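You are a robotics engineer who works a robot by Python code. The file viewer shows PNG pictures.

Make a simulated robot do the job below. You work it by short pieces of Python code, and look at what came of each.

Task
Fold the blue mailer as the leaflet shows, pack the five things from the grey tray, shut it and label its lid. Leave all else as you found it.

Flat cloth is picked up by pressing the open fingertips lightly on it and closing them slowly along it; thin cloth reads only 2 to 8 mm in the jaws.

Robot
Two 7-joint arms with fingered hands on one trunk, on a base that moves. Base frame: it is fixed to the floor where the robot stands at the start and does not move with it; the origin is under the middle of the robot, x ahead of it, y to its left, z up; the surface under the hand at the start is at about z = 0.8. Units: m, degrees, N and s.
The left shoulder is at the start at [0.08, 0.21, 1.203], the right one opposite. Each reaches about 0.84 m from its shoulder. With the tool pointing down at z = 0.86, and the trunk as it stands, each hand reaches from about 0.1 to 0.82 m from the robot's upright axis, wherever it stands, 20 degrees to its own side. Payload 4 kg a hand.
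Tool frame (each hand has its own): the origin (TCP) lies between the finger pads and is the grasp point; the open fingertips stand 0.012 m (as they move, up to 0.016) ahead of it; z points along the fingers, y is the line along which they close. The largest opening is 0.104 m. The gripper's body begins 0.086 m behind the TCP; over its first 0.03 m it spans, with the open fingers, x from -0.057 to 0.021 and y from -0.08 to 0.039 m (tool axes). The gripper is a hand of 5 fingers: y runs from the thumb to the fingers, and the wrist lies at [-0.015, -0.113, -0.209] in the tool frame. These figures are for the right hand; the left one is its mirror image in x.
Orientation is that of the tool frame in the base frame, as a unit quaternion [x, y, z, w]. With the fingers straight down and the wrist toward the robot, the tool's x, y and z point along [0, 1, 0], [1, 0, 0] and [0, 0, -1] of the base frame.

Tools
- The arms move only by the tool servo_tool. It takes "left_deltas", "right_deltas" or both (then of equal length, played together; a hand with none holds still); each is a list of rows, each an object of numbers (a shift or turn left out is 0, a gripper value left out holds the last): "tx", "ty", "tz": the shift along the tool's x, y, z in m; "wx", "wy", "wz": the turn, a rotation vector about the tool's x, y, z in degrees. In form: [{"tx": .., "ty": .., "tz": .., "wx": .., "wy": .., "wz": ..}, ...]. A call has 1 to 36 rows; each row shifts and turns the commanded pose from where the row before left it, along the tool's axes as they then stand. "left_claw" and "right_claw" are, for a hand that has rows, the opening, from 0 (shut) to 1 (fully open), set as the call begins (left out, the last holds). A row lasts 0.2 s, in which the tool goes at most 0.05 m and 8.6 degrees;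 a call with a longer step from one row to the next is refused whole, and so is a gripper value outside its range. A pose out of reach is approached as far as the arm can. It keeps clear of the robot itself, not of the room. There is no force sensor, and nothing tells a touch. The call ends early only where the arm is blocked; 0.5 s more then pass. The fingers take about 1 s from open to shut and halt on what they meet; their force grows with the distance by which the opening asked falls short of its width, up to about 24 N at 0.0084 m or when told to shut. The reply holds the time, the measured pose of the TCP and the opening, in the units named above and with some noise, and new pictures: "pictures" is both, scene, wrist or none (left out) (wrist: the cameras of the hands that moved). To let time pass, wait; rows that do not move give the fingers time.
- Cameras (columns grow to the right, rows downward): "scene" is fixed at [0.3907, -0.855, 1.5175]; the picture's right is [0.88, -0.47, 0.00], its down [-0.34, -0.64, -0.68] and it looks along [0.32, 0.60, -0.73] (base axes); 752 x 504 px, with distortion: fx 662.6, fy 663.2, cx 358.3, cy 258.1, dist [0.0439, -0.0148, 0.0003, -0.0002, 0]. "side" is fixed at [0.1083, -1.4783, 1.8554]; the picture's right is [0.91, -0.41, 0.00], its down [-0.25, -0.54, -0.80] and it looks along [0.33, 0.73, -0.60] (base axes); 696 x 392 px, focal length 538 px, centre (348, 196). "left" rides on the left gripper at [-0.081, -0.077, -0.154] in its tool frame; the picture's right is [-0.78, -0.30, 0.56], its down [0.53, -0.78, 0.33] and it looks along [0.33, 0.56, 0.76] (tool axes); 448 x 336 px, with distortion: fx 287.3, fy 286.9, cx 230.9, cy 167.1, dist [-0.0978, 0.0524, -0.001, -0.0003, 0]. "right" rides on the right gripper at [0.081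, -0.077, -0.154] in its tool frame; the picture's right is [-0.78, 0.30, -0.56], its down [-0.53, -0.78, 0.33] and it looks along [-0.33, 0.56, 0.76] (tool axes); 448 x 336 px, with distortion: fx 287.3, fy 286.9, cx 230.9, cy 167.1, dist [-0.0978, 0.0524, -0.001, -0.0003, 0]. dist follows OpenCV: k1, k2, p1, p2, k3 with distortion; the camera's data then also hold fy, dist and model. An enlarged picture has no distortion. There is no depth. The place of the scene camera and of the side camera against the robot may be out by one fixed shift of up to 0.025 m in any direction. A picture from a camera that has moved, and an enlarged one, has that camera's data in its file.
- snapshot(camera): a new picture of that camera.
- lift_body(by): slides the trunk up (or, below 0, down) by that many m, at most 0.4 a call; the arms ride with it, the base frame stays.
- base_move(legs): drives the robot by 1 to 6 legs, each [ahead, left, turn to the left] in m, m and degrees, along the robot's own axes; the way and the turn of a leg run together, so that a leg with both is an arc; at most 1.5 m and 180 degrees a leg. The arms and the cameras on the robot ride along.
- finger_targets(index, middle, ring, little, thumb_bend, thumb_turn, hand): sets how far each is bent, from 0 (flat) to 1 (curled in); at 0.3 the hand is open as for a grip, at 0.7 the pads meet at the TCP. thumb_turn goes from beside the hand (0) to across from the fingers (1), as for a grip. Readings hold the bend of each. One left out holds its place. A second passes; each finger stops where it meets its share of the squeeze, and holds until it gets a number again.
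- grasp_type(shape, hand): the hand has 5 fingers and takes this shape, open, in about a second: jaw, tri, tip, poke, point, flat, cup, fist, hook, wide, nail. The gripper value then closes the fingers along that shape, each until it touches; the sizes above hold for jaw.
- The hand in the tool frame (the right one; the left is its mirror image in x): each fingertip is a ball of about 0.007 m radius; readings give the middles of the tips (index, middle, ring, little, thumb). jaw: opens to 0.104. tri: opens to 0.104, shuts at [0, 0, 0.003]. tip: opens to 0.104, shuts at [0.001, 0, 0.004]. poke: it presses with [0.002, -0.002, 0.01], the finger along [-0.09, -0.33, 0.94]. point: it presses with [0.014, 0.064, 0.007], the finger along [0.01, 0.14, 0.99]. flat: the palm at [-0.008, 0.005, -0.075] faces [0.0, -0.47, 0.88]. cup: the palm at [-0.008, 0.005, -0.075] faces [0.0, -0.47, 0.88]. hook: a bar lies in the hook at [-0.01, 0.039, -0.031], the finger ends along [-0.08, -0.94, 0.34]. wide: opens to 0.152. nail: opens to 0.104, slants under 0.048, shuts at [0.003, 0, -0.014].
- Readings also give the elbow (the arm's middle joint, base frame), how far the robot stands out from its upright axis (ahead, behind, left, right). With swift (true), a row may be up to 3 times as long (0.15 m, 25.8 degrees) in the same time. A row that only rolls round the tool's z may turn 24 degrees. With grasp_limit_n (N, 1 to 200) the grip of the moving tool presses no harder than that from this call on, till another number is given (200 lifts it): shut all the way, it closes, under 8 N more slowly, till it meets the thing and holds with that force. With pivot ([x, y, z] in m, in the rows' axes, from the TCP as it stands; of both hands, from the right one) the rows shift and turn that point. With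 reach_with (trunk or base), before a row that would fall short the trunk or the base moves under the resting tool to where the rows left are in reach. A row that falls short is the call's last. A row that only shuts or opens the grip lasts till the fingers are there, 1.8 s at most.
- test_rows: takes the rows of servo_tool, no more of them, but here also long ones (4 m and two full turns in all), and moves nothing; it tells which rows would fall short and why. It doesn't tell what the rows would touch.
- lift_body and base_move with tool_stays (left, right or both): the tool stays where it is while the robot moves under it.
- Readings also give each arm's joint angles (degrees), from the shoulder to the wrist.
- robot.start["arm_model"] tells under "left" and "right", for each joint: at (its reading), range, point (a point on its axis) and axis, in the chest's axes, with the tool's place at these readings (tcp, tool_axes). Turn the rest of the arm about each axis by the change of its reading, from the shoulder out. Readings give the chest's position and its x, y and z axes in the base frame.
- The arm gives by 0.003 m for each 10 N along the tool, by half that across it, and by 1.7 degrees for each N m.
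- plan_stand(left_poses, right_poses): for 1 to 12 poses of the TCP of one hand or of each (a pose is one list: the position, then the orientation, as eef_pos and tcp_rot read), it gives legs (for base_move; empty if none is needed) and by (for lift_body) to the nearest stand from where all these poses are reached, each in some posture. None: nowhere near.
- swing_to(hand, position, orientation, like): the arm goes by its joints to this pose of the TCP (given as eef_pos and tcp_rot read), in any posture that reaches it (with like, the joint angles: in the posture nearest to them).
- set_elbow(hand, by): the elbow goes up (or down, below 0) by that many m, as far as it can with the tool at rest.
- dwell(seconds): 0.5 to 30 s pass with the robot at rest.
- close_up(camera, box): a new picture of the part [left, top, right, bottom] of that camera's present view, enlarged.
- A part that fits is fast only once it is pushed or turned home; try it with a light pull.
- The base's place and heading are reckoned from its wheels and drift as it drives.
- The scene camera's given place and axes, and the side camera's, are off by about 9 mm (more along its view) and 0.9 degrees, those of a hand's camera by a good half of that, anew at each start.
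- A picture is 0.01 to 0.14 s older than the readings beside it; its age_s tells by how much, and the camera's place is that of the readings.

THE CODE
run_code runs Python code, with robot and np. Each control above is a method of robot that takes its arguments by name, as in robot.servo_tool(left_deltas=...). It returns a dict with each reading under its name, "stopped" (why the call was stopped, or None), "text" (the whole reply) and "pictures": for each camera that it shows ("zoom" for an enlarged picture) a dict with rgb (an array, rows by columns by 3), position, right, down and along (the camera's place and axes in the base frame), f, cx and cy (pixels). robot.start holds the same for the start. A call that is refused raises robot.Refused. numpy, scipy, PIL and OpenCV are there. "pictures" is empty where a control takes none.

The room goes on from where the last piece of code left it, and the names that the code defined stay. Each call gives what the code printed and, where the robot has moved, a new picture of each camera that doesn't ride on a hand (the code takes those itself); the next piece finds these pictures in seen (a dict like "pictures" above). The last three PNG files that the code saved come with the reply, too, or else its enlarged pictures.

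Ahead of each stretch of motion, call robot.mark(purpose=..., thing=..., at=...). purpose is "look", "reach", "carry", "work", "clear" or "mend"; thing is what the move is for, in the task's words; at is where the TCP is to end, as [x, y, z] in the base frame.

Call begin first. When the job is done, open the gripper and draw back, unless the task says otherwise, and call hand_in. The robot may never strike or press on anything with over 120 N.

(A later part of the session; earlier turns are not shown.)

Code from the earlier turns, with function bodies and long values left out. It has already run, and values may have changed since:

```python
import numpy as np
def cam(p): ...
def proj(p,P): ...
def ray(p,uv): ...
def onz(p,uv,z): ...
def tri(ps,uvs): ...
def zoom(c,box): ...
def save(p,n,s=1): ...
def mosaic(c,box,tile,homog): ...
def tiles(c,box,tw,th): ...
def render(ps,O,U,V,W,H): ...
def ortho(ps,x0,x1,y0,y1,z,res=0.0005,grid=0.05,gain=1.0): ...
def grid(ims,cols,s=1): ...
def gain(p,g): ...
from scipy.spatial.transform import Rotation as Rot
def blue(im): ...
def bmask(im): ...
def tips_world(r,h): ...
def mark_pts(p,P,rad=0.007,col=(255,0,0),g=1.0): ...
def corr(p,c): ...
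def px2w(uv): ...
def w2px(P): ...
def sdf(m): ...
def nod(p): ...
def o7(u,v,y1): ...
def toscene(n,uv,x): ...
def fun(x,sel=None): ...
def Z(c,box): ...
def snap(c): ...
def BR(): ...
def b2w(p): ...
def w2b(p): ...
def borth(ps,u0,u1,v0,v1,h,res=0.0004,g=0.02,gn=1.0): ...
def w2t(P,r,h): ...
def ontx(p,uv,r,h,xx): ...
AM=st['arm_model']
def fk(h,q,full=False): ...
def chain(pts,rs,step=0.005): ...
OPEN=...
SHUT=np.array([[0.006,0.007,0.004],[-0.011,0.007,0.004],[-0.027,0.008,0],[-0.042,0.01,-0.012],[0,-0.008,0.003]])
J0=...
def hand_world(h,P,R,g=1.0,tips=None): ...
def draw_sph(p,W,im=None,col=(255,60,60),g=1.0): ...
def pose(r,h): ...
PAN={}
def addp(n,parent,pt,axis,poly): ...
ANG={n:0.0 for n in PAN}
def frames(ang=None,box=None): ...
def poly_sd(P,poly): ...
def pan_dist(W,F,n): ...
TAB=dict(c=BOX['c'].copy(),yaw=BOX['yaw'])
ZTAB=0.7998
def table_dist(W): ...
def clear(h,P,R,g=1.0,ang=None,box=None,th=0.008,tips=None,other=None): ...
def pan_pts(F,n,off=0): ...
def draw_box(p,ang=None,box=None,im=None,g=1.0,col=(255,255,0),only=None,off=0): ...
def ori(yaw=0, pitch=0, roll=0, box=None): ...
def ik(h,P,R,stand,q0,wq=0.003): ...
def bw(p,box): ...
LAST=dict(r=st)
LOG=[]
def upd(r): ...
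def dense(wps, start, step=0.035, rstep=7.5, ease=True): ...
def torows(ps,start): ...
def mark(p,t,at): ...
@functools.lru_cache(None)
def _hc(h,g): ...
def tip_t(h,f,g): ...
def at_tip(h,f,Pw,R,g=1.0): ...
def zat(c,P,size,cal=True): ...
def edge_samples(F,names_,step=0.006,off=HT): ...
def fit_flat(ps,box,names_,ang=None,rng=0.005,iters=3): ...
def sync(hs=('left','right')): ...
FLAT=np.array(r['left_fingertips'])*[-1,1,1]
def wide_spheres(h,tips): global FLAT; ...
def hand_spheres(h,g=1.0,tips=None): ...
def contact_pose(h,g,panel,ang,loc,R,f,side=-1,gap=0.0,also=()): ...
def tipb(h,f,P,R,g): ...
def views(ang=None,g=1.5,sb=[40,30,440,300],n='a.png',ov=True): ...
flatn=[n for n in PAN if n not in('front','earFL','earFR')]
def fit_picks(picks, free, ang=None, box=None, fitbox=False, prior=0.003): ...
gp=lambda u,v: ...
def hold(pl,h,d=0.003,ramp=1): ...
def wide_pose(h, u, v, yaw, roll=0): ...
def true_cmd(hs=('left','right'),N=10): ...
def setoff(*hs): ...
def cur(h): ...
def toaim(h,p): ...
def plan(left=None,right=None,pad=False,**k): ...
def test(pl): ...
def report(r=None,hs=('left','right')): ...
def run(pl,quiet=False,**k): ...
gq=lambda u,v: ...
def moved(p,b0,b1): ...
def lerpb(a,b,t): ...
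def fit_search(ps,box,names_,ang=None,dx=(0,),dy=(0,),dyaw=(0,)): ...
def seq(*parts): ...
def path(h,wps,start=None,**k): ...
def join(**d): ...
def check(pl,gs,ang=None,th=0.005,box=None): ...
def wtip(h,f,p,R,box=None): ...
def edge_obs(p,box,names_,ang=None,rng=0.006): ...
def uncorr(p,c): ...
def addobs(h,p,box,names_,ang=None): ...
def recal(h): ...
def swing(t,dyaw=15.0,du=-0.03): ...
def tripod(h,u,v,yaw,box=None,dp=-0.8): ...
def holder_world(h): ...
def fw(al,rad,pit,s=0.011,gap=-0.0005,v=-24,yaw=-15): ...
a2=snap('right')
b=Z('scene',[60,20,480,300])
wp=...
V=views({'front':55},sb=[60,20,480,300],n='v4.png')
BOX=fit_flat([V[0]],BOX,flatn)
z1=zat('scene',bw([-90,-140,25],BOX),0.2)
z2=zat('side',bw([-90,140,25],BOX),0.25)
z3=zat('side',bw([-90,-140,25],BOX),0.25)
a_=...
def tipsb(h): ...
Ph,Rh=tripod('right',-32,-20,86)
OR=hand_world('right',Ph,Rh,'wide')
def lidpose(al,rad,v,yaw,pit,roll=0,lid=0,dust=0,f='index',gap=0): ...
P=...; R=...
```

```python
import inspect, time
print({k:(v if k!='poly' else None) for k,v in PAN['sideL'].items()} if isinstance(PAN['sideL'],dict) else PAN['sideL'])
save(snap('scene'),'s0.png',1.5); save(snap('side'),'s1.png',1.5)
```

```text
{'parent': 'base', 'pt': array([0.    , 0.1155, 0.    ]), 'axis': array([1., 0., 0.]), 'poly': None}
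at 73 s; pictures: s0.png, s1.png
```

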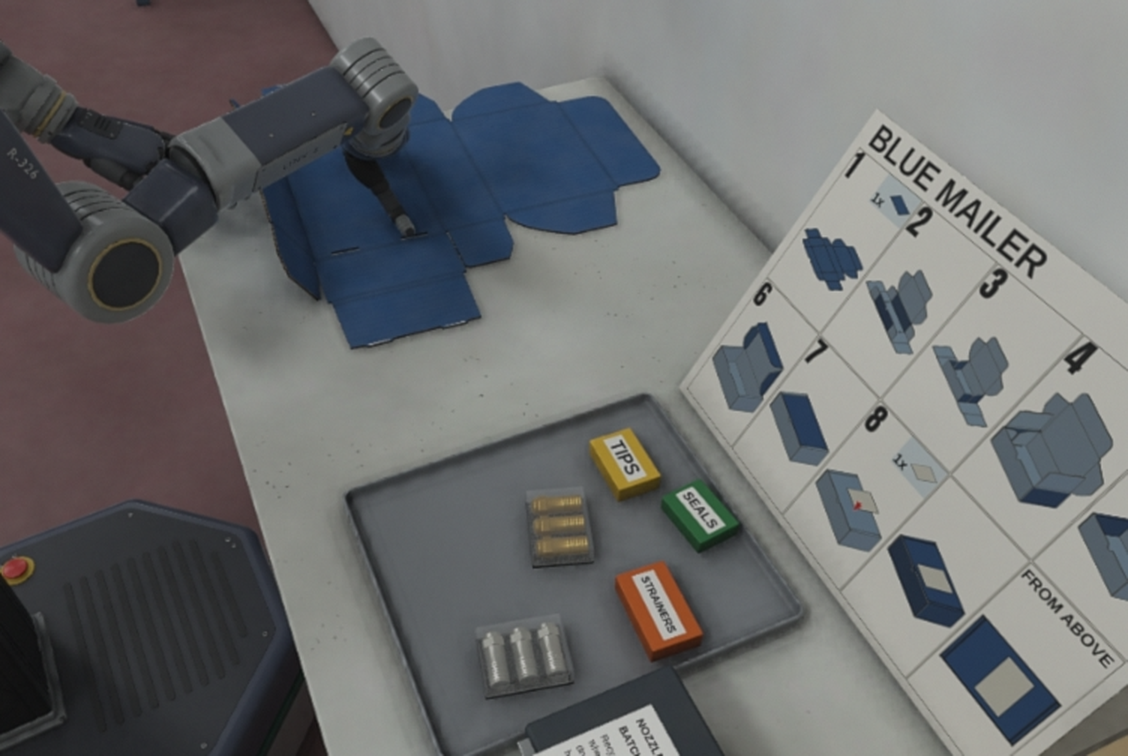

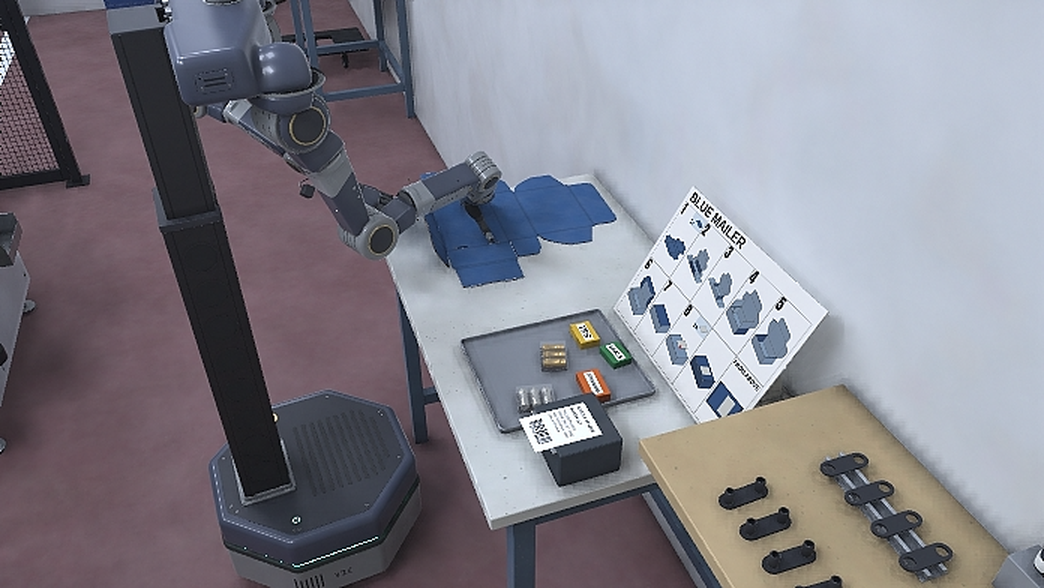

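```python
for k,v in PAN.items():
    print(k,v['parent'],np.round(np.array(v['pt'])*1000,1) if v.get('pt') is not None else None,v.get('axis'),np.round(np.array(v['poly'])*1000,1).tolist())
```

```text
base None [0. 0. 0.] [0. 0. 1.] [[-74.0, -115.5], [74.0, -115.5], [74.0, 115.5], [-74.0, 115.5]]
front base [-74.   0.   0.] [0. 1. 0.] [[-145.0, -112.0], [-74.0, -112.0], [-74.0, 112.0], [-145.0, 112.0], [-145.0, 11.0], [-137.0, 8.0], [-134.0, 0.0], [-137.0, -8.0], [-145.0, -11.0]]
back base [74.  0.  0.] [ 0. -1.  0.] [[74.0, -112.0], [145.5, -112.0], [145.5, 112.0], [74.0, 112.0]]
lid back [145.5   0.    0. ] [ 0. -1.  0.] [[145.5, -104.0], [290.0, -104.0], [290.0, 104.0], [145.5, 104.0]]
tuck lid [290.   0.   0.] [ 0. -1.  0.] [[290.0, -100.0], [335.0, -100.0], [349.0, -94.0], [355.0, -80.0], [355.0, 80.0], [349.0, 94.0], [335.0, 100.0], [290.0, 100.0]]
earFL front [  0. 112.   0.] [1. 0. 0.] [[-77.0, 112.0], [-77.0, 178.0], [-81.0, 182.0], [-127.0, 182.0], [-140.0, 157.0], [-143.0, 112.0]]
earBL back [  0. 112.   0.] [1. 0. 0.] [[77.0, 112.0], [77.0, 178.0], [81.0, 182.0], [127.0, 182.0], [140.0, 157.0], [143.0, 112.0]]
dustL lid [  0. 104.   0.] [1. 0. 0.] [[148.0, 104.0], [150.0, 114.0], [157.0, 128.0], [170.0, 142.0], [190.0, 156.0], [210.0, 167.0], [262.0, 167.0], [284.0, 104.0]]
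sideL base [  0.  115.5   0. ] [1. 0. 0.] [[-75.5, 115.5], [75.5, 115.5], [75.5, 186.5], [-75.5, 186.5]]
stripL sideL [  0.  186.5   0. ] [1. 0. 0.] [[-71.5, 186.5], [71.5, 186.5], [71.5, 193.0], [-71.5, 193.0]]
innerL stripL [  0. 193.   0.] [1. 0. 0.] [[-71.0, 193.0], [71.0, 193.0], [68.5, 262.0], [53.0, 262.0], [51.0, 265.0], [26.0, 265.0], [24.0, 262.0], [-24.0, 262.0], [-26.0, 265.0], [-51.0, 265.0], [-53.0, 262.0], [-68.5, 262.0]]
earFR front [   0. -112.    0.] [-1.  0.  0.] [[-77.0, -112.0], [-77.0, -178.0], [-81.0, -182.0], [-127.0, -182.0], [-140.0, -157.0], [-143.0, -112.0]]
earBR back [   0. -112.    0.] [-1.  0.  0.] [[77.0, -112.0], [77.0, -178.0], [81.0, -182.0], [127.0, -182.0], [140.0, -157.0], [143.0, -112.0]]
dustR lid [   0. -104.    0.] [-1.  0.  0.] [[148.0, -104.0], [150.0, -114.0], [157.0, -128.0], [170.0, -142.0], [190.0, -156.0], [210.0, -167.0], [262.0, -167.0], [284.0, -104.0]]
sideR base [   0.  -115.5    0. ] [-1.  0.  0.] [[-75.5, -115.5], [75.5, -115.5], [75.5, -186.5], [-75.5, -186.5]]
stripR sideR [   0.  -186.5    0. ] [-1.  0.  0.] [[-71.5, -186.5], [71.5, -186.5], [71.5, -193.0], [-71.5, -193.0]]
innerR stripR [   0. -193.    0.] [-1.  0.  0.] [[-71.0, -193.0], [71.0, -193.0], [68.5, -262.0], [53.0, -262.0], [51.0, -265.0], [26.0, -265.0], [24.0, -262.0], [-24.0, -262.0], [-26.0, -265.0], [-51.0, -265.0], [-53.0, -262.0], [-68.5, -262.0]]
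at 73 s; pictures: none, as the robot has not moved
```

```python
import types
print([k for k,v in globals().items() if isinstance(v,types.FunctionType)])
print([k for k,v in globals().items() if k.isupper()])
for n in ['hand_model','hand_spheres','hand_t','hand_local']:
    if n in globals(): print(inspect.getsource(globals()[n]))
print(robot.start['arm_model']['left'])
v=views(n='v0.png')
```

```text
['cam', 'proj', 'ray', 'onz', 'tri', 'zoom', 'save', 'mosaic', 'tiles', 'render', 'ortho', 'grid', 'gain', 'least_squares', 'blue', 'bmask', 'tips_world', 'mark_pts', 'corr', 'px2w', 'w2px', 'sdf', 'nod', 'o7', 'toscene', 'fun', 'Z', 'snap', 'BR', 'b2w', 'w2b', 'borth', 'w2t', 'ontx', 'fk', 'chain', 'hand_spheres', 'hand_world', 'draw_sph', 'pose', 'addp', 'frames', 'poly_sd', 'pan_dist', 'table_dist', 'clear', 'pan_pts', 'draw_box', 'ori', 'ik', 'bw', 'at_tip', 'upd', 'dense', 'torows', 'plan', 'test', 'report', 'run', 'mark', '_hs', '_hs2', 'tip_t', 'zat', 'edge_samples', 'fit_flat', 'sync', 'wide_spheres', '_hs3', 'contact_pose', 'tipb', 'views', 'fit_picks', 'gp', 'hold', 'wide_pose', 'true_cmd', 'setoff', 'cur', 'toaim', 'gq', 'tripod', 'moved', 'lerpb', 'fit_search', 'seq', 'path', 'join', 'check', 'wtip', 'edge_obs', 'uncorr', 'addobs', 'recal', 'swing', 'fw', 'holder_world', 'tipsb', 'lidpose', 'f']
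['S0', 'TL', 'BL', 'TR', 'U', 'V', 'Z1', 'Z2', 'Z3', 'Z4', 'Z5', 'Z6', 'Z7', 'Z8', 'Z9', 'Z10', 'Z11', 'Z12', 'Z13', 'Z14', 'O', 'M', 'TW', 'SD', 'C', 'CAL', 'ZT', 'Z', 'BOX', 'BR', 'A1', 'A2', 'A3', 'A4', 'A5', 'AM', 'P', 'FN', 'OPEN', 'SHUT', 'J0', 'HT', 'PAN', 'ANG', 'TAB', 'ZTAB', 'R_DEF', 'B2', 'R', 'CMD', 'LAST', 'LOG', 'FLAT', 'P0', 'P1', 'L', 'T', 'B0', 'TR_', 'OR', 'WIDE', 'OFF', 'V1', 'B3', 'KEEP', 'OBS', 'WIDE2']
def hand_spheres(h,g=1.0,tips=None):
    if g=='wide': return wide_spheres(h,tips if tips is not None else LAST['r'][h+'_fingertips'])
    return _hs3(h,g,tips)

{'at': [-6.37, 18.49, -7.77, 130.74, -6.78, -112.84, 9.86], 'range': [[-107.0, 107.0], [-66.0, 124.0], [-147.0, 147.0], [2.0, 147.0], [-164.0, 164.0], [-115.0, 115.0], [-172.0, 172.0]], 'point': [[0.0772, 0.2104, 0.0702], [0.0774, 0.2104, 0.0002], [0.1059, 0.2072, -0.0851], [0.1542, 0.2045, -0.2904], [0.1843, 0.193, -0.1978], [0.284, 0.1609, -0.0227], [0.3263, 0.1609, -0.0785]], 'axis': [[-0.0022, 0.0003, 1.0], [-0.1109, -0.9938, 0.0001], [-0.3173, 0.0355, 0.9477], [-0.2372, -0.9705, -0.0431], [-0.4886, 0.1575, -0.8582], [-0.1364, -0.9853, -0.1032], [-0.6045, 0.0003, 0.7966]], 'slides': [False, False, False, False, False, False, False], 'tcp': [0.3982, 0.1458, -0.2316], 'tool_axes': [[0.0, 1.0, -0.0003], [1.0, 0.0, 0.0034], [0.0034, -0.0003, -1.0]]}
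at 73 s; pictures: v0.png
```

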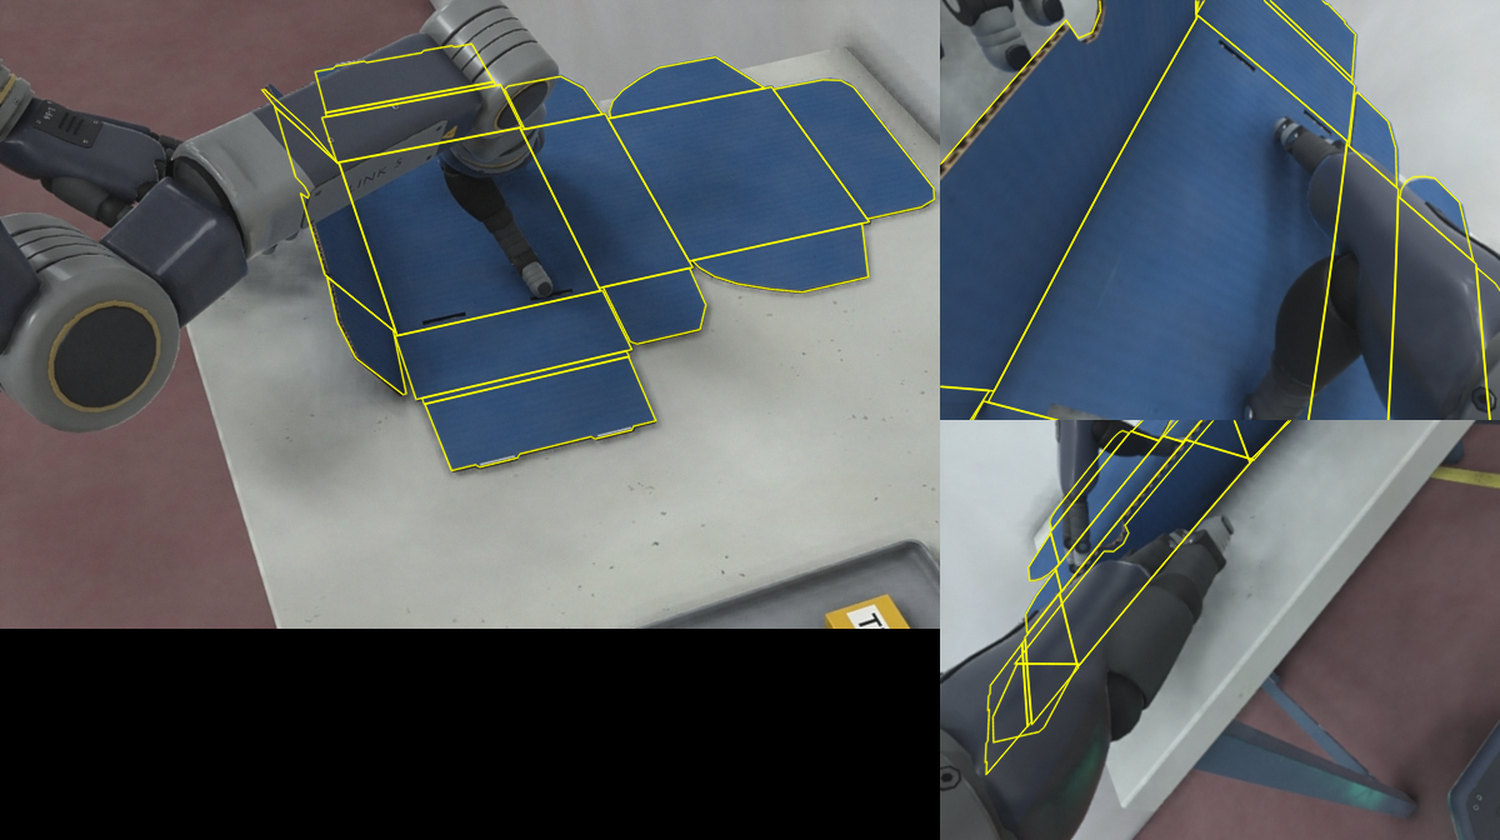

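```python
print(OPEN,SHUT,FLAT,J0)
seen_b=set()
for l in LOG:
    for h in('left','right'):
        k=(h,l.get(h+'_shape'),tuple(l[h+'_bend']))
        if k not in seen_b:
            seen_b.add(k); 
            if len(seen_b)<25: print(k,l[h+'_opening'],l[h+'_fingertips'][1],l[h+'_fingertips'][4])
a=Z('scene',[300,0,520,150]); b=Z('side',[250,40,470,190])
save(a,'w0.png',1.3); save(b,'w1.png',1.3)
```

```text
[[ 0.006   0.0576  0.0034]
 [-0.0108  0.059   0.004 ]
 [-0.028   0.06    0.    ]
 [-0.0435  0.0575 -0.019 ]
 [ 0.     -0.0593  0.0022]] [[ 0.006  0.007  0.004]
 [-0.011  0.007  0.004]
 [-0.027  0.008  0.   ]
 [-0.042  0.01  -0.012]
 [ 0.    -0.008  0.003]] [[ 0.0112  0.0929 -0.0202]
 [-0.0105  0.1055 -0.0188]
 [-0.0324  0.0973 -0.0242]
 [-0.0557  0.0759 -0.0374]
 [ 0.0401  0.057  -0.0466]] {'index': [[0.009, 0.028, -0.076], [0.007, 0.046, -0.0325], [0.0065, 0.0531, -0.0115]], 'middle': [[-0.009, 0.035, -0.08], [-0.01, 0.0645, -0.041], [-0.0105, 0.066, -0.013]], 'ring': [[-0.028, 0.028, -0.078], [-0.028, 0.054, -0.043], [-0.028, 0.0615, -0.017]], 'little': [[-0.045, 0.018, -0.074], [-0.044, 0.038, -0.048], [-0.0435, 0.047, -0.033]], 'thumb': [[0.004, -0.036, -0.088], [0.001, -0.046, -0.05], [0, -0.053, -0.018]]}
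('left', 'flat', (0.0, 0.01, 0.03, 0.04, 0.32, 0.1)) 0.0001 [0.0106, 0.1036, -0.0187] [-0.048, 0.052, -0.0444]
('right', 'jaw', (0.3, 0.3, 0.3, 0.3, 0.3, 0.97)) 0.1037 [-0.0108, 0.0587, 0.0044] [0.0, -0.0592, 0.0021]
('left', 'flat', (0.02, 0.0, 0.0, 0.0, 0.7, 0.0)) 0.0001 [0.0105, 0.1055, -0.0188] [-0.0401, 0.057, -0.0466]
('right', 'jaw', (0.3, 0.31, 0.3, 0.3, 0.3, 0.97)) 0.1031 [-0.0108, 0.0587, 0.0044] [0.0, -0.0592, 0.0021]
('right', 'jaw', (0.3, 0.3, 0.3, 0.3, 0.29, 0.97)) 0.1036 [-0.0108, 0.0587, 0.0044] [0.0, -0.0604, 0.0022]
('right', 'jaw', (0.3, 0.29, 0.3, 0.3, 0.34, 0.97)) 0.0979 [-0.0124, 0.0603, 0.0041] [-0.0014, -0.0594, 0.0004]
('right', 'fingers', (0.06, 0.0, 0.0, 0.0, 0.06, 0.97)) 0.1531 [-0.0102, 0.106, -0.0193] [0.002, -0.0779, -0.0068]
('right', 'fingers', (0.0, 0.0, 0.0, 0.0, 0.05, 0.97)) 0.1623 [-0.0093, 0.1075, -0.0201] [0.0061, -0.0799, -0.0091]
('right', 'fingers', (0.0, 0.0, 0.0, 0.0, 0.03, 1.0)) 0.163 [-0.0059, 0.1079, -0.0219] [0.004, -0.0801, -0.0104]
('right', 'fingers', (0.0, 0.01, 0.0, 0.0, 0.0, 1.0)) 0.1634 [-0.0173, 0.1052, -0.0185] [-0.0112, -0.0799, -0.0116]
('right', 'fingers', (0.0, 0.0, 0.0, 0.0, 0.0, 1.0)) 0.1626 [-0.0174, 0.1038, -0.0187] [-0.0149, -0.0791, -0.0111]
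('left', 'flat', (0.02, 0.0, 0.01, 0.0, 0.7, 0.0)) 0.0001 [0.0096, 0.1083, -0.0231] [-0.0401, 0.057, -0.0466]
('right', 'fingers', (0.0, 0.0, 0.0, 0.0, 0.05, 1.0)) 0.1608 [-0.0039, 0.1093, -0.0228] [-0.0169, -0.0766, -0.0095]
('left', 'flat', (0.01, 0.0, 0.01, 0.0, 0.7, 0.0)) 0.0001 [0.0112, 0.1065, -0.0194] [-0.0401, 0.057, -0.0466]
('right', 'fingers', (0.0, 0.0, 0.0, 0.0, 0.01, 1.0)) 0.1622 [-0.0113, 0.1089, -0.0229] [-0.0357, -0.074, -0.0172]
('left', 'flat', (0.01, 0.0, 0.0, 0.0, 0.7, 0.0)) 0.0001 [0.0104, 0.1075, -0.0204] [-0.0401, 0.057, -0.0466]
('right', 'fingers', (0.0, 0.0, 0.0, 0.0, 0.08, 1.0)) 0.1597 [-0.009, 0.1066, -0.0191] [-0.0339, -0.072, -0.0141]
('right', 'fingers', (0.0, 0.0, 0.0, 0.0, 0.02, 1.0)) 0.1594 [-0.0114, 0.1058, -0.0184] [-0.0351, -0.0714, -0.0143]
('left', 'flat', (0.0, 0.0, 0.0, 0.0, 0.7, 0.0)) 0.0962 [0.0113, 0.1074, -0.021] [-0.0401, 0.057, -0.0466]
('left', 'flat', (0.0, 0.01, 0.0, 0.0, 0.7, 0.0)) 0.0001 [0.0107, 0.105, -0.0185] [-0.0401, 0.057, -0.0466]
('right', 'fingers', (0.0, 0.0, 0.0, 0.0, 0.06, 1.0)) 0.1633 [-0.0094, 0.1082, -0.0223] [-0.0354, -0.0722, -0.0139]
('left', 'flat', (0.0, 0.03, 0.0, 0.0, 0.7, 0.0)) 0.0001 [0.0097, 0.1023, -0.0164] [-0.0401, 0.057, -0.0466]
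('right', 'fingers', (0.0, 0.0, 0.0, 0.0, 0.07, 1.0)) 0.1632 [-0.0094, 0.1082, -0.0223] [-0.0354, -0.0722, -0.0139]
at 73 s; pictures: w0.png, w1.png
```

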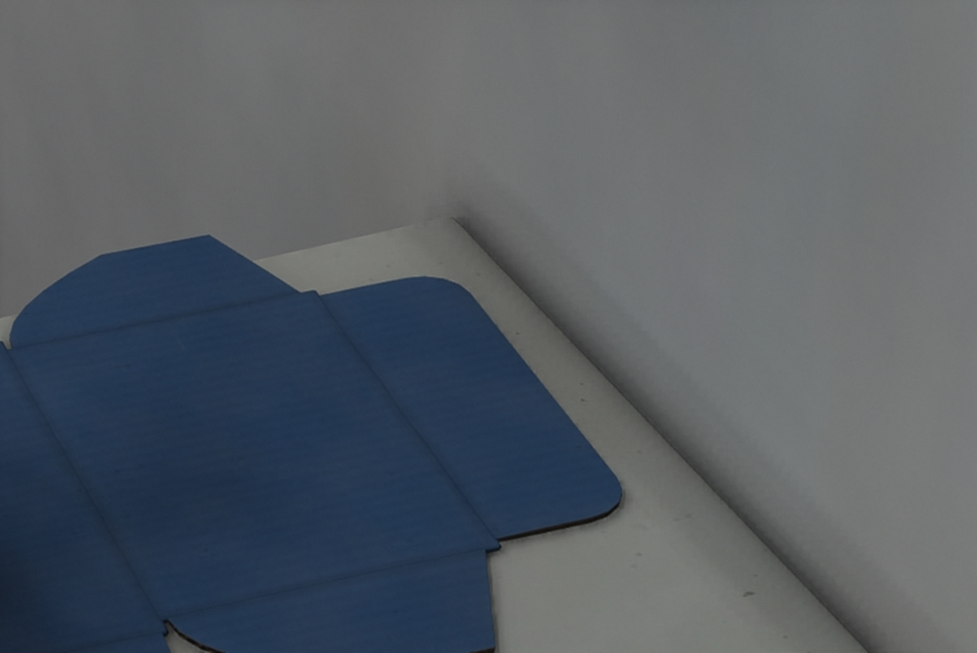

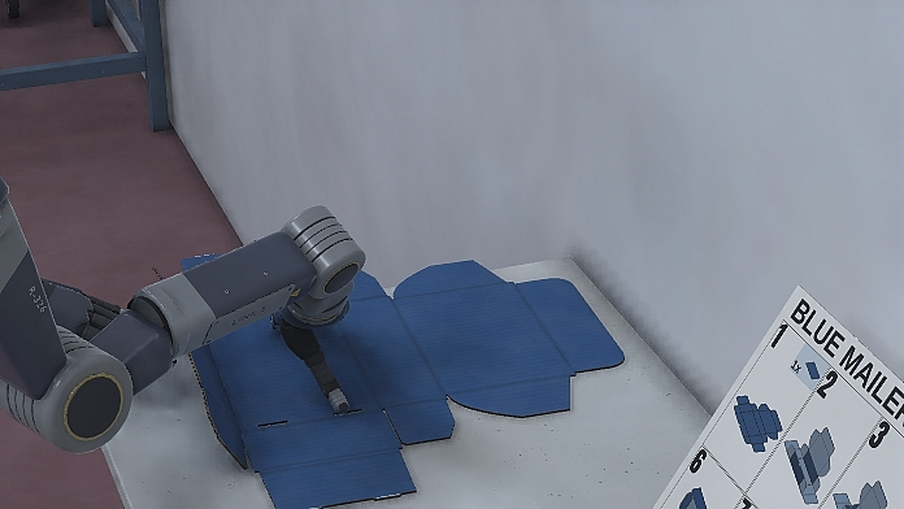

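```python
def T_(p): return np.round(Rot.from_euler('z',TAB['yaw'],degrees=True).inv().apply(np.array(p)-TAB['c'])*1000,1)
for uv in [(456,218),(660,424),(868,651)]:
    print('back edge scene',T_(onz(a,np.array(uv)/1.3,ZTAB)))
for uv in [(571,258),(640,336),(710,414)]:
    print('back edge side',T_(onz(b,np.array(uv)/1.3,ZTAB)))
for uv in [(171,122),(205,182),(243,246)]:
    print('floor side',T_(onz(b,np.array(uv)/1.3,0.0)))
c=Z('scene',[160,0,300,80]); save(c,'w2.png',1.2)
d=Z('side',[130,150,380,392]); save(d,'w3.png',1.5)
print(c['rgb'].shape,d['rgb'].shape)
```

```text
back edge scene [[410.9 274.4  -0.2]]
back edge scene [[413.2  84.2  -0.2]]
back edge scene [[409.4 -87.5  -0.2]]
back edge side [[409.2 272.2  -0.2]]
back edge side [[408.5  82.2  -0.2]]
back edge side [[408.9 -84.3  -0.2]]
floor side [[ 421.  2571.8 -800. ]]
floor side [[ 416.5 2231.3 -800. ]]
floor side [[ 415.8 1908.5 -800. ]]
(503, 752, 3) (392, 696, 3)
at 73 s; pictures: w2.png, w3.png
```

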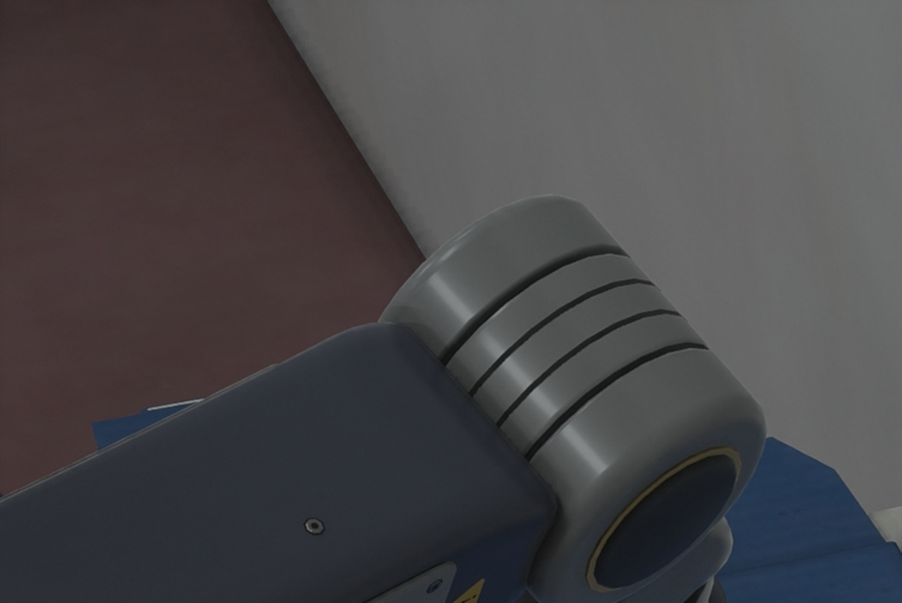

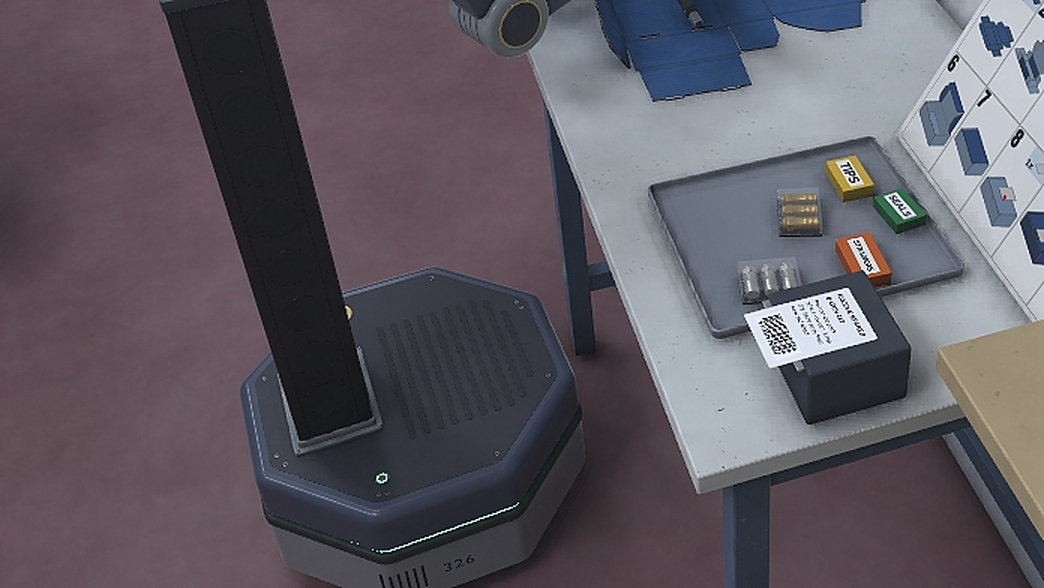

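```python
RT=Rot.from_euler('z',TAB['yaw'],degrees=True)
def tbox(u,v,dy=0): return dict(c=TAB['c']+RT.apply([u/1000,v/1000,0]),yaw=TAB['yaw']+dy)
print(T_(BOX['c']))
UW=418.0
BX1=dict(c=BOX['c']+RT.apply([0,0.045,0]),yaw=BOX['yaw']); BX2=tbox(UW-75.4-75,140); BX3=tbox(UW-75.4,140)
DT=np.array([0,0.755,0.656]);DT/=np.linalg.norm(DT); NT=np.array([0,-DT[2],DT[1]])
def paddle(roll,beta,gam,box):
    # left flat hand pointing right (-v); roll: palm normal from up toward the front; beta: tips lead along the normal; gam: tips toward the thumb side
    r=np.radians(roll); n=np.array([-np.sin(r),0,np.cos(r)]); d=np.array([0,-1.,0]); M=np.c_[np.cross(d,n),d,n]
    R=Rot.from_matrix(M)*Rot.from_euler('z',gam,degrees=True)*Rot.from_euler('x',beta,degrees=True)*Rot.from_matrix(np.c_[[1,0,0],DT,NT]).inv()
    return Rot.from_euler('z',box['yaw'],degrees=True)*R
def wallpt(sg,th,a,v,n):
    t=np.radians(th); return np.array([sg*(74+a*np.cos(t)-n*np.sin(t)),v,1.1+a*np.sin(t)+n*np.cos(t)])
def flatpose(p,R,box,f='middle'): return at_tip('left',f,bw(p,box),R,'flat'),R
def Lpose(th,box,v=92,a=60,gap=0): return flatpose(wallpt(1,th,a,v,-8.6-gap),paddle(0.88*th,18,0,box),box)
for th in (0,10,20,30,45,60,80,100,115):
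    p=Lpose(th,BX1); print(th,clear('left',*p,'flat',{'back':th},BX1,0.006))
# right holder: fingers flat, pitch -25
def Bpose(u,v,yaw,box,pit=-25,h=9.6): R=ori(yaw,pit,0,box); return at_tip('right','middle',bw([u,v,h],box),R,'flat'),R
def Btips(tb):
    T=FLAT.copy(); y=np.interp(tb,[0,0.3,0.5,0.7,0.8],[-0.081,-0.0593,-0.034,-0.008,0.004]); z=np.interp(tb,[0,0.3,0.5,0.7,0.8],[-0.010,0.002,0.006,0.003,-0.001]); T[4]=[0,y,z]; return T
for yaw in (0,-15):
  for th in (100,110,115,120):
    print('B',yaw,th,clear('right',*Bpose(20,20,yaw,BX1),'wide',{'back':th},BX1,0.012,tips=Btips(0.3)))
```

```text
[ 25.4 153.1   0. ]
0 ['back:middle 0', 'lid:index -4', 'earBL:ring 4', 'dustL:index -4', 'TABLE:middle_nail -0']
10 ['back:middle 0', 'lid:index -3', 'earBL:ring 4', 'dustL:index -3', 'TABLE:middle_nail -0']
20 ['back:middle 0', 'lid:index -3', 'earBL:ring 3', 'dustL:index -3']
30 ['back:middle 0', 'lid:index -2', 'earBL:ring 3', 'dustL:index -2']
45 ['back:ring -0', 'lid:index -1', 'earBL:little 1', 'dustL:index -1']
60 ['back:ring -1', 'lid:index -1', 'earBL:little -0', 'dustL:index -1']
80 ['back:ring -2', 'lid:index 0', 'earBL:little -2', 'dustL:index 0']
100 ['back:ring -3', 'lid:index 1', 'earBL:little -4', 'dustL:index 1']
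115 ['back:ring -3', 'lid:index 2', 'earBL:little -5', 'dustL:index 2']
B 0 100 ['base:middle 0', 'front:thumb 7', 'TABLE:middle 3']
B 0 110 ['base:middle 0', 'front:thumb 7', 'TABLE:middle 3']
B 0 115 ['base:middle 0', 'front:thumb 7', 'tuck:wrist -3', 'TABLE:middle 3']
B 0 120 ['base:middle 0', 'front:thumb 7', 'lid:wrist 7', 'tuck:wrist -23', 'TABLE:middle 3']
B -15 100 ['base:middle 0', 'front:thumb 2', 'TABLE:middle 3']
B -15 110 ['base:middle 0', 'front:thumb 2', 'TABLE:middle 3']
B -15 115 ['base:middle 0', 'front:thumb 2', 'tuck:wrist -5', 'TABLE:middle 3']
B -15 120 ['base:middle 0', 'front:thumb 2', 'lid:wrist 5', 'tuck:wrist -26', 'TABLE:middle 3']
at 73 s; pictures: none, as the robot has not moved
```

```python
def settle(h,p,g,n,pans,ang,box,gap=0,tips=None):
    F=frames(ang,box); P,R=p; s=0.03
    for _ in range(40):
        W,L=hand_world(h,P+n*s,R,g,tips); d=min(pan_dist(W,F,m).min() for m in pans)-gap; s-=0.9*d
        if abs(d)<5e-5: break
    return P+n*s,R
def Lpose(th,box,v=88,a=58,gap=0):
    p=flatpose(wallpt(1,th,a,v,-8.6),paddle(0.9*th-2,18,0,box),box)
    return settle('left',p,'flat',-frames({'back':th},box)['back'][0][:,2],('back','lid'),{'back':th},box,gap/1000)
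for th,v in ((0,89),(10,89),(20,89),(30,85),(45,75),(60,70),(80,70),(100,70),(112,70)):
    p=Lpose(th,BX1,v); print(th,clear('left',*p,'flat',{'back':th},BX1,0.006,other=hand_world('right',*Bpose(20,20,0,BX1),'wide',Btips(0.3))))
def earpose(sg,th,ph,box,roll,beta,gam,a,b=48):
    q=np.radians(ph); p=wallpt(sg,th,a,112+b*np.cos(q)+8.6*np.sin(q),b*np.sin(q)-8.6*np.cos(q))
    return flatpose(p,paddle(roll,beta,gam,box),box)
for a_,ro,be,ga in ((58,30,0,0),(55,30,0,-10),(55,45,0,-10)):
  print('back ear',a_,ro,be,ga)
  for ph in (0,20,45,70,95,120,145):
    p=earpose(1,30,ph,BX1,ro,be,ga,a_); print(' ',ph,clear('left',*p,'flat',{'back':30,'earBL':ph},BX1,0.006))
for a_,ro,be,ga in ((50,90,0,0),(50,100,10,-10),(45,110,10,-10)):
  print('front ear',a_,ro,be,ga)
  for ph in (-12,20,45,70,95,120,145):
    p=earpose(-1,57.5,ph,BX1,ro,be,ga,a_); print(' ',ph,clear('left',*p,'flat',{'back':0,'earFL':ph},BX1,0.006,other=hand_world('right',*Bpose(20,20,0,BX1),'wide',Btips(0.3))))
```

```text
0 ['back:middle 3', 'lid:index 0', 'dustL:index 1', 'TABLE:middle_nail -3']
10 ['back:middle 2', 'lid:index 0', 'earBL:ring 6', 'dustL:index 1', 'TABLE:middle_nail -3']
20 ['back:middle 2', 'lid:index 0', 'earBL:little 5', 'dustL:index 1', 'TABLE:middle_nail 4']
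30 ['back:ring 2', 'lid:index 0', 'earBL:little 3', 'dustL:index 1', 'TABLE:ring_nail 6']
45 ['back:ring 0', 'lid:index 0', 'earBL:little 2', 'dustL:index 4']
60 ['back:ring 0', 'lid:index 1', 'earBL:little 1', 'dustL:index 6']
80 ['back:little 0', 'lid:index 3', 'earBL:little 1']
100 ['back:little 0', 'lid:index 5', 'earBL:little 1']
112 ['back:little 0', 'earBL:little 1']
back ear 58 30 0 0
  0 ['earBL:ring -3']
  20 ['earBL:middle 0']
  45 ['earBL:middle 0']
  70 ['earBL:middle 0']
  95 ['earBL:middle 0']
  120 ['earBL:middle_nail -2']
  145 ['earBL:middle_nail -2']
back ear 55 30 0 -10
  0 ['earBL:ring -2']
  20 ['earBL:middle 0']
  45 ['earBL:middle 0']
  70 ['earBL:middle 0']
  95 ['earBL:middle_nail -0']
  120 ['earBL:middle_nail -2']
  145 ['earBL:middle_nail -2']
back ear 55 45 0 -10
  0 ['earBL:middle -1']
  20 ['earBL:middle 0']
  45 ['earBL:middle 0']
  70 ['earBL:middle 0']
  95 ['earBL:middle_nail -0']
  120 ['earBL:middle_nail -2']
  145 ['earBL:middle_nail -2']
front ear 50 90 0 0
  -12 ['earFL:middle -6']
  20 ['earFL:middle_nail -2']
  45 ['earFL:middle_nail -1', 'sideL:little 6']
  70 ['earFL:middle_nail -2']
  95 ['earFL:middle 0']
  120 ['earFL:middle 0']
  145 ['front:little -3', 'earFL:ring -5']
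front ear 50 100 10 -10
  -12 ['earFL:middle -9']
  20 ['earFL:middle_nail -2']
  45 ['earFL:middle_nail -1']
  70 ['earFL:middle_nail -2']
  95 ['earFL:middle_nail -0']
  120 ['earFL:middle 0']
  145 ['earFL:middle 0']
front ear 45 110 10 -10
  -12 ['earFL:middle -9']
  20 ['earFL:middle_nail -2', 'stripL:little_nail 5', 'innerL:little 1']
  45 ['earFL:middle_nail -2']
  70 ['earFL:middle_nail -2']
  95 ['earFL:middle_nail -0']
  120 ['earFL:middle 0']
  145 ['earFL:middle 0']
at 73 s; pictures: none, as the robot has not moved
```

```python
BX1=dict(c=BOX['c']+RT.apply([0,0.055,0]),yaw=BOX['yaw'])
def g_of(d): return (d-15.0)/103.3     # tip-centre distance mm -> jaw value
def sideR(h,p,box,yaw=0,roll=0):
    # hand on its own side wall, fingers inward; p pitch
    return ori((-90-yaw*-1) if h=='left' else (90-yaw),p,roll,box)
def sh2b(h,s,hh,u): return [u,(115.5-s)*(1 if h=='left' else -1),hh]
def Spose(h,sig,p,g,box,L=55,u=-10,yaw=0,gap=0):
    t=np.radians(sig); s=-L*np.cos(t)-8.6*np.sin(t); hh=1.1+L*np.sin(t)-8.6*np.cos(t); R=sideR(h,p,box,yaw); S='L' if h=='left' else 'R'
    P=at_tip(h,'middle',bw(sh2b(h,s,hh,u),box),R,g); a={'side'+S:sig}
    return settle(h,(P,R),g,-frames(a,box)['side'+S][0][:,2],('side'+S,'strip'+S,'inner'+S),a,box,gap/1000)
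for sig,p in ((0,68),(10,68),(20,68),(35,66),(50,64),(65,62),(85,60)):
    q=Spose('left',sig,p,0.55,BX2,L=52); print(sig,p,np.round(BR().inv().apply(q[0]-BX2['c'])*1000),clear('left',*q,0.55,{'sideL':sig,'back':60,'earFL':100,'earBL':100},BX2,0.008))
def rollpts(psi,r,sig=90):
    # fingertip centre (s,h) for the inner wall turned by psi against the side wall
    t=np.radians(sig); top=np.array([-71*np.cos(t),1.1+71*np.sin(t)]); a1=np.radians(psi/2-(90-sig)); a2=np.radians(psi-(90-sig))
    c=top+6.5*np.array([np.sin(a1),np.cos(a1)]); return c+r*np.array([np.sin(a2),np.cos(a2)])+8.6*np.array([-np.cos(a2),np.sin(a2)])
for ht in (30,40):
  for psi in (0,20,40,60,80,100,120,140,160,180):
    f=rollpts(psi,42); d=f-[-8.6,ht]; print(ht,psi,np.round(f),round(np.hypot(*d)),round(np.degrees(np.arctan2(d[1],d[0]))))
```

```text
0 68 [-33. 187. -74.] ['sideL:middle 6', 'stripL:middle 3', 'innerL:middle -0']
10 68 [-33. 193. -59.] ['sideL:middle 8', 'stripL:middle 5', 'innerL:middle -0']
20 68 [-33. 194. -41.] ['sideL:middle 6', 'stripL:middle 5', 'innerL:middle 0']
35 66 [-33. 191. -16.] ['sideL:middle 1', 'stripL:middle 1', 'innerL:middle 0']
50 64 [-32. 183.   2.] ['sideL:middle 0', 'stripL:middle 0', 'innerL:middle 1']
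65 62 [-32. 171.  15.] ['sideL:middle 0', 'stripL:middle 0', 'innerL:middle 2']
85 60 [-31. 154.  25.] ['sideL:index_nail 0', 'stripL:middle 4', 'innerL:middle 6']
30 0 [ -9. 121.] 91 90
30 20 [  7. 121.] 92 80
30 40 [ 23. 116.] 91 70
30 60 [ 35. 106.] 88 60
30 80 [44. 93.] 82 50
30 100 [48. 77.] 74 40
30 120 [46. 62.] 63 30
30 140 [40. 48.] 51 20
30 160 [29. 37.] 38 10
30 180 [15. 30.] 24 0
40 0 [ -9. 121.] 81 90
40 20 [  7. 121.] 82 79
40 40 [ 23. 116.] 82 68
40 60 [ 35. 106.] 79 56
40 80 [44. 93.] 75 45
40 100 [48. 77.] 68 34
40 120 [46. 62.] 59 22
40 140 [40. 48.] 49 9
40 160 [29. 37.] 38 -5
40 180 [15. 30.] 26 -23
at 73 s; pictures: none, as the robot has not moved
```

```python
def Rpose(h,psi,box,ht=33,r=42,u=-10,yaw=0,toff=0,p=None,g=None,sig=90):
    f=rollpts(psi,r,sig); d=f-[-8.6-toff,ht]
    g=g_of(np.hypot(*d)) if g is None else g; p=np.degrees(np.arctan2(d[1],d[0])) if p is None else p
    R=sideR(h,p,box,yaw); return (at_tip(h,'middle',bw(sh2b(h,f[0],f[1],u),box),R,g),R),g
KL1=[Lpose(0,BX1),Lpose(60,BX1,70),Lpose(110,BX1,70),earpose(1,30,0,BX1,40,0,-10,55),earpose(1,30,140,BX1,40,0,-10,55),earpose(-1,57,-15,BX1,100,10,-10,50),earpose(-1,57,140,BX1,100,10,-10,50)]
KL2=[Spose('left',0,68,0.55,BX2,yaw=8),Spose('left',85,60,0.55,BX2,yaw=8),Rpose('left',60,BX3,yaw=8)[0],Rpose('left',180,BX3,p=-3)[0]]
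KR1=[Bpose(20,-22,0,BX1)]; KR2=[Bpose(20,-22,0,BX3)]
def seqik(h,ks,st,q0):
    out=[];q=np.array(q0,float)
    for P,R in ks:
        q,e,pts=ik(h,P,R,st,q); out.append((q,e,pts))
    return out
def margin(h,q):
    rg=np.array(AM[h]['range']); return np.minimum(q-rg[:,0],rg[:,1]-q)
def evalst(st,ksL,ksR,verbose=False):
    m=1e9;err=0
    for h,ks,q0 in(('left',ksL,[10,10,-20,80,0,-30,0]),('right',ksR,[-10,10,0,70,0,-80,0])):
        for q,e,pts in seqik(h,ks,st,q0):
            mg=margin(h,q); mg[3]=min(mg[3],q[3]-15); m=min(m,mg.min()); err=max(err,e)
            if verbose: print(h,np.round(q),round(e,1),'elbow',T_(pts[3]).round(),'w6',T_(pts[5]).round())
    return round(m),round(err,1)
import itertools
res=[]
for bx,by,bh,cz in itertools.product((0.40,0.48,0.56),(0.56,0.64),(-30,-45,-60),(1.12,1.2)):
    st=[bx,by,bh,cz]; res.append((st,evalst(st,KL1,KR1),evalst(st,KL2,KR2)))
for r in res: print(r)
```

```text
([0.4, 0.56, -30, 1.12], (0, np.float64(26.2)), (-10, np.float64(0.0)))
([0.4, 0.56, -30, 1.2], (-13, np.float64(61.5)), (-13, np.float64(19.8)))
([0.4, 0.56, -45, 1.12], (0, np.float64(23.3)), (-13, np.float64(34.9)))
([0.4, 0.56, -45, 1.2], (0, np.float64(60.7)), (-13, np.float64(42.2)))
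([0.4, 0.56, -60, 1.12], (0, np.float64(24.8)), (-13, np.float64(74.9)))
([0.4, 0.56, -60, 1.2], (0, np.float64(66.4)), (-13, np.float64(81.3)))
([0.4, 0.64, -30, 1.12], (0, np.float64(30.1)), (-13, np.float64(38.5)))
([0.4, 0.64, -30, 1.2], (-13, np.float64(62.0)), (-13, np.float64(49.1)))
([0.4, 0.64, -45, 1.12], (0, np.float64(23.0)), (-13, np.float64(61.6)))
([0.4, 0.64, -45, 1.2], (-11, np.float64(56.8)), (-13, np.float64(69.2)))
([0.4, 0.64, -60, 1.12], (0, np.float64(21.4)), (-13, np.float64(100.9)))
([0.4, 0.64, -60, 1.2], (0, np.float64(57.4)), (-13, np.float64(109.4)))
([0.48, 0.56, -30, 1.12], (0, np.float64(18.4)), (15, np.float64(0.0)))
([0.48, 0.56, -30, 1.2], (0, np.float64(52.5)), (-2, np.float64(0.0)))
([0.48, 0.56, -45, 1.12], (0, np.float64(20.1)), (5, np.float64(0.0)))
([0.48, 0.56, -45, 1.2], (0, np.float64(54.9)), (-6, np.float64(0.0)))
([0.48, 0.56, -60, 1.12], (0, np.float64(27.3)), (-13, np.float64(27.7)))
([0.48, 0.56, -60, 1.2], (0, np.float64(63.3)), (-13, np.float64(34.9)))
([0.48, 0.64, -30, 1.12], (0, np.float64(18.9)), (-13, np.float64(5.6)))
([0.48, 0.64, -30, 1.2], (-13, np.float64(50.3)), (-13, np.float64(15.7)))
([0.48, 0.64, -45, 1.12], (0, np.float64(15.3)), (-13, np.float64(19.0)))
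([0.48, 0.64, -45, 1.2], (0, np.float64(47.7)), (-13, np.float64(26.2)))
([0.48, 0.64, -60, 1.12], (0, np.float64(17.4)), (-13, np.float64(57.0)))
([0.48, 0.64, -60, 1.2], (0, np.float64(50.8)), (-13, np.float64(64.5)))
([0.56, 0.56, -30, 1.12], (0, np.float64(13.6)), (5, np.float64(0.0)))
([0.56, 0.56, -30, 1.2], (0, np.float64(45.3)), (11, np.float64(0.0)))
([0.56, 0.56, -45, 1.12], (0, np.float64(18.3)), (13, np.float64(0.0)))
([0.56, 0.56, -45, 1.2], (0, np.float64(48.9)), (14, np.float64(0.0)))
([0.56, 0.56, -60, 1.12], (0, np.float64(29.7)), (0, np.float64(0.0)))
([0.56, 0.56, -60, 1.2], (0, np.float64(58.6)), (2, np.float64(0.0)))
([0.56, 0.64, -30, 1.12], (0, np.float64(10.7)), (12, np.float64(0.0)))
([0.56, 0.64, -30, 1.2], (0, np.float64(41.0)), (-6, np.float64(0.0)))
([0.56, 0.64, -45, 1.12], (0, np.float64(9.7)), (5, np.float64(0.0)))
([0.56, 0.64, -45, 1.2], (0, np.float64(39.8)), (7, np.float64(0.0)))
([0.56, 0.64, -60, 1.12], (0, np.float64(13.7)), (-13, np.float64(16.6)))
([0.56, 0.64, -60, 1.2], (0, np.float64(43.6)), (-13, np.float64(23.7)))
at 73 s; pictures: none, as the robot has not moved
```

```python
for st in ([0.54,0.59,-40,1.10],[0.54,0.59,-40,1.06]):
    print(st); evalst(st,KL1+KL2,KR1+KR2,True)
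print(AM['right']['range'])
```

```text
[0.54, 0.59, -40, 1.1]
left [   6.   -8.  -20.   74.  -42.   67. -136.] 0.0 elbow [-10. 783.   6.] w6 [170. 565. -97.]
left [   6.   -1.  -18.   85.  -70.   74. -158.] 0.0 elbow [ 20. 765.   1.] w6 [224. 544. -10.]
left [ -96.  -11.   71.  103.  -90.   62. -172.] 5.3 elbow [ 68. 806.   7.] w6 [200. 545.  76.]
left [ -71.  -32.   49.  109.  -60.   48. -136.] 0.0 elbow [ 74. 913.  52.] w6 [212. 645.  54.]
left [ -81.  -15.   55.  110.  -86.   45. -115.] 0.0 elbow [ 64. 832.  13.] w6 [184. 568.  93.]
left [ -53.  -38.  -19.  125. -150.   16. -138.] 0.0 elbow [ 40. 945.  74.] w6 [-26. 652.  88.]
left [ -48.  -18.  -11.  123. -146.   35. -133.] 0.0 elbow [ 30. 858.  21.] w6 [ 18. 574. 120.]
left [-107.  -25.   60.   74. -164.  -41. -172.] 16.2 elbow [135. 842.  32.] w6 [205. 576. -89.]
left [-107.  -25.   67.   97. -164.  -11. -172.] 22.3 elbow [135. 843.  32.] w6 [198. 549.  34.]
left [-107.  -20.   75.   99. -164.   -6. -172.] 91.4 elbow [114. 829.  21.] w6 [212. 547.  59.]
left [-107.  -27.   74.  111. -164.   34. -172.] 191.9 elbow [139. 848.  35.] w6 [202. 565. 116.]
right [  80.   47.  -69.  123.   59. -115.   -7.] 0.0 elbow [-309.  218.   89.] w6 [-76. 190. 278.]
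right [ 15.  70. -47.  48.  49. -93. -16.] 0.0 elbow [-37. 181. 186.] w6 [242. 115. 278.]
[0.54, 0.59, -40, 1.06]
left [   4.  -10.  -19.   83.  -45.   62. -130.] 0.0 elbow [-20. 790. -32.] w6 [170. 565. -97.]
left [   5.   -1.  -17.   93.  -72.   71. -150.] 0.0 elbow [ 21. 764. -39.] w6 [224. 544. -10.]
left [   3.   -1.  -19.  108.  -99.   74. -167.] 0.0 elbow [ 25. 764. -40.] w6 [201. 545.  70.]
left [  13.  -14.   -7.  115.  -91.   80. -118.] 0.0 elbow [-43. 783. -26.] w6 [212. 645.  54.]
left [   3.   -4.  -18.  116. -101.   61. -106.] 0.0 elbow [  8. 774. -38.] w6 [184. 568.  93.]
left [ -32.  -43.  -31.  132. -145.   29. -154.] 0.0 elbow [-35. 951.  52.] w6 [-26. 652.  88.]
left [ -22.  -16.  -33.  129. -150.   47. -132.] 0.0 elbow [ -5. 838. -23.] w6 [ 18. 574. 120.]
left [  68.   28. -116.   78. -164.  -38. -169.] 0.0 elbow [157. 844.   1.] w6 [224. 568. -98.]
left [  60.   33. -102.   99. -160.   -6. -167.] 0.0 elbow [185. 834.  12.] w6 [223. 537.  37.]
left [  40.   49.  -85.   88. -152.   -4. -159.] 0.0 elbow [263. 784.  62.] w6 [297. 486.  87.]
left [  15.   95.  -99.   71.  -90.   48. -172.] 23.5 elbow [326. 662. 290.] w6 [304. 364. 250.]
right [  77.   58.  -64.  123.   72. -115.    1.] 0.0 elbow [-313.  180.   92.] w6 [-76. 190. 278.]
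right [ 17.  77. -54.  49.  58. -95. -13.] 0.0 elbow [-38. 165. 181.] w6 [242. 115. 278.]
[[-107.0, 107.0], [-66.0, 124.0], [-147.0, 147.0], [2.0, 147.0], [-164.0, 164.0], [-115.0, 115.0], [-172.0, 172.0]]
at 73 s; pictures: none, as the robot has not moved
```

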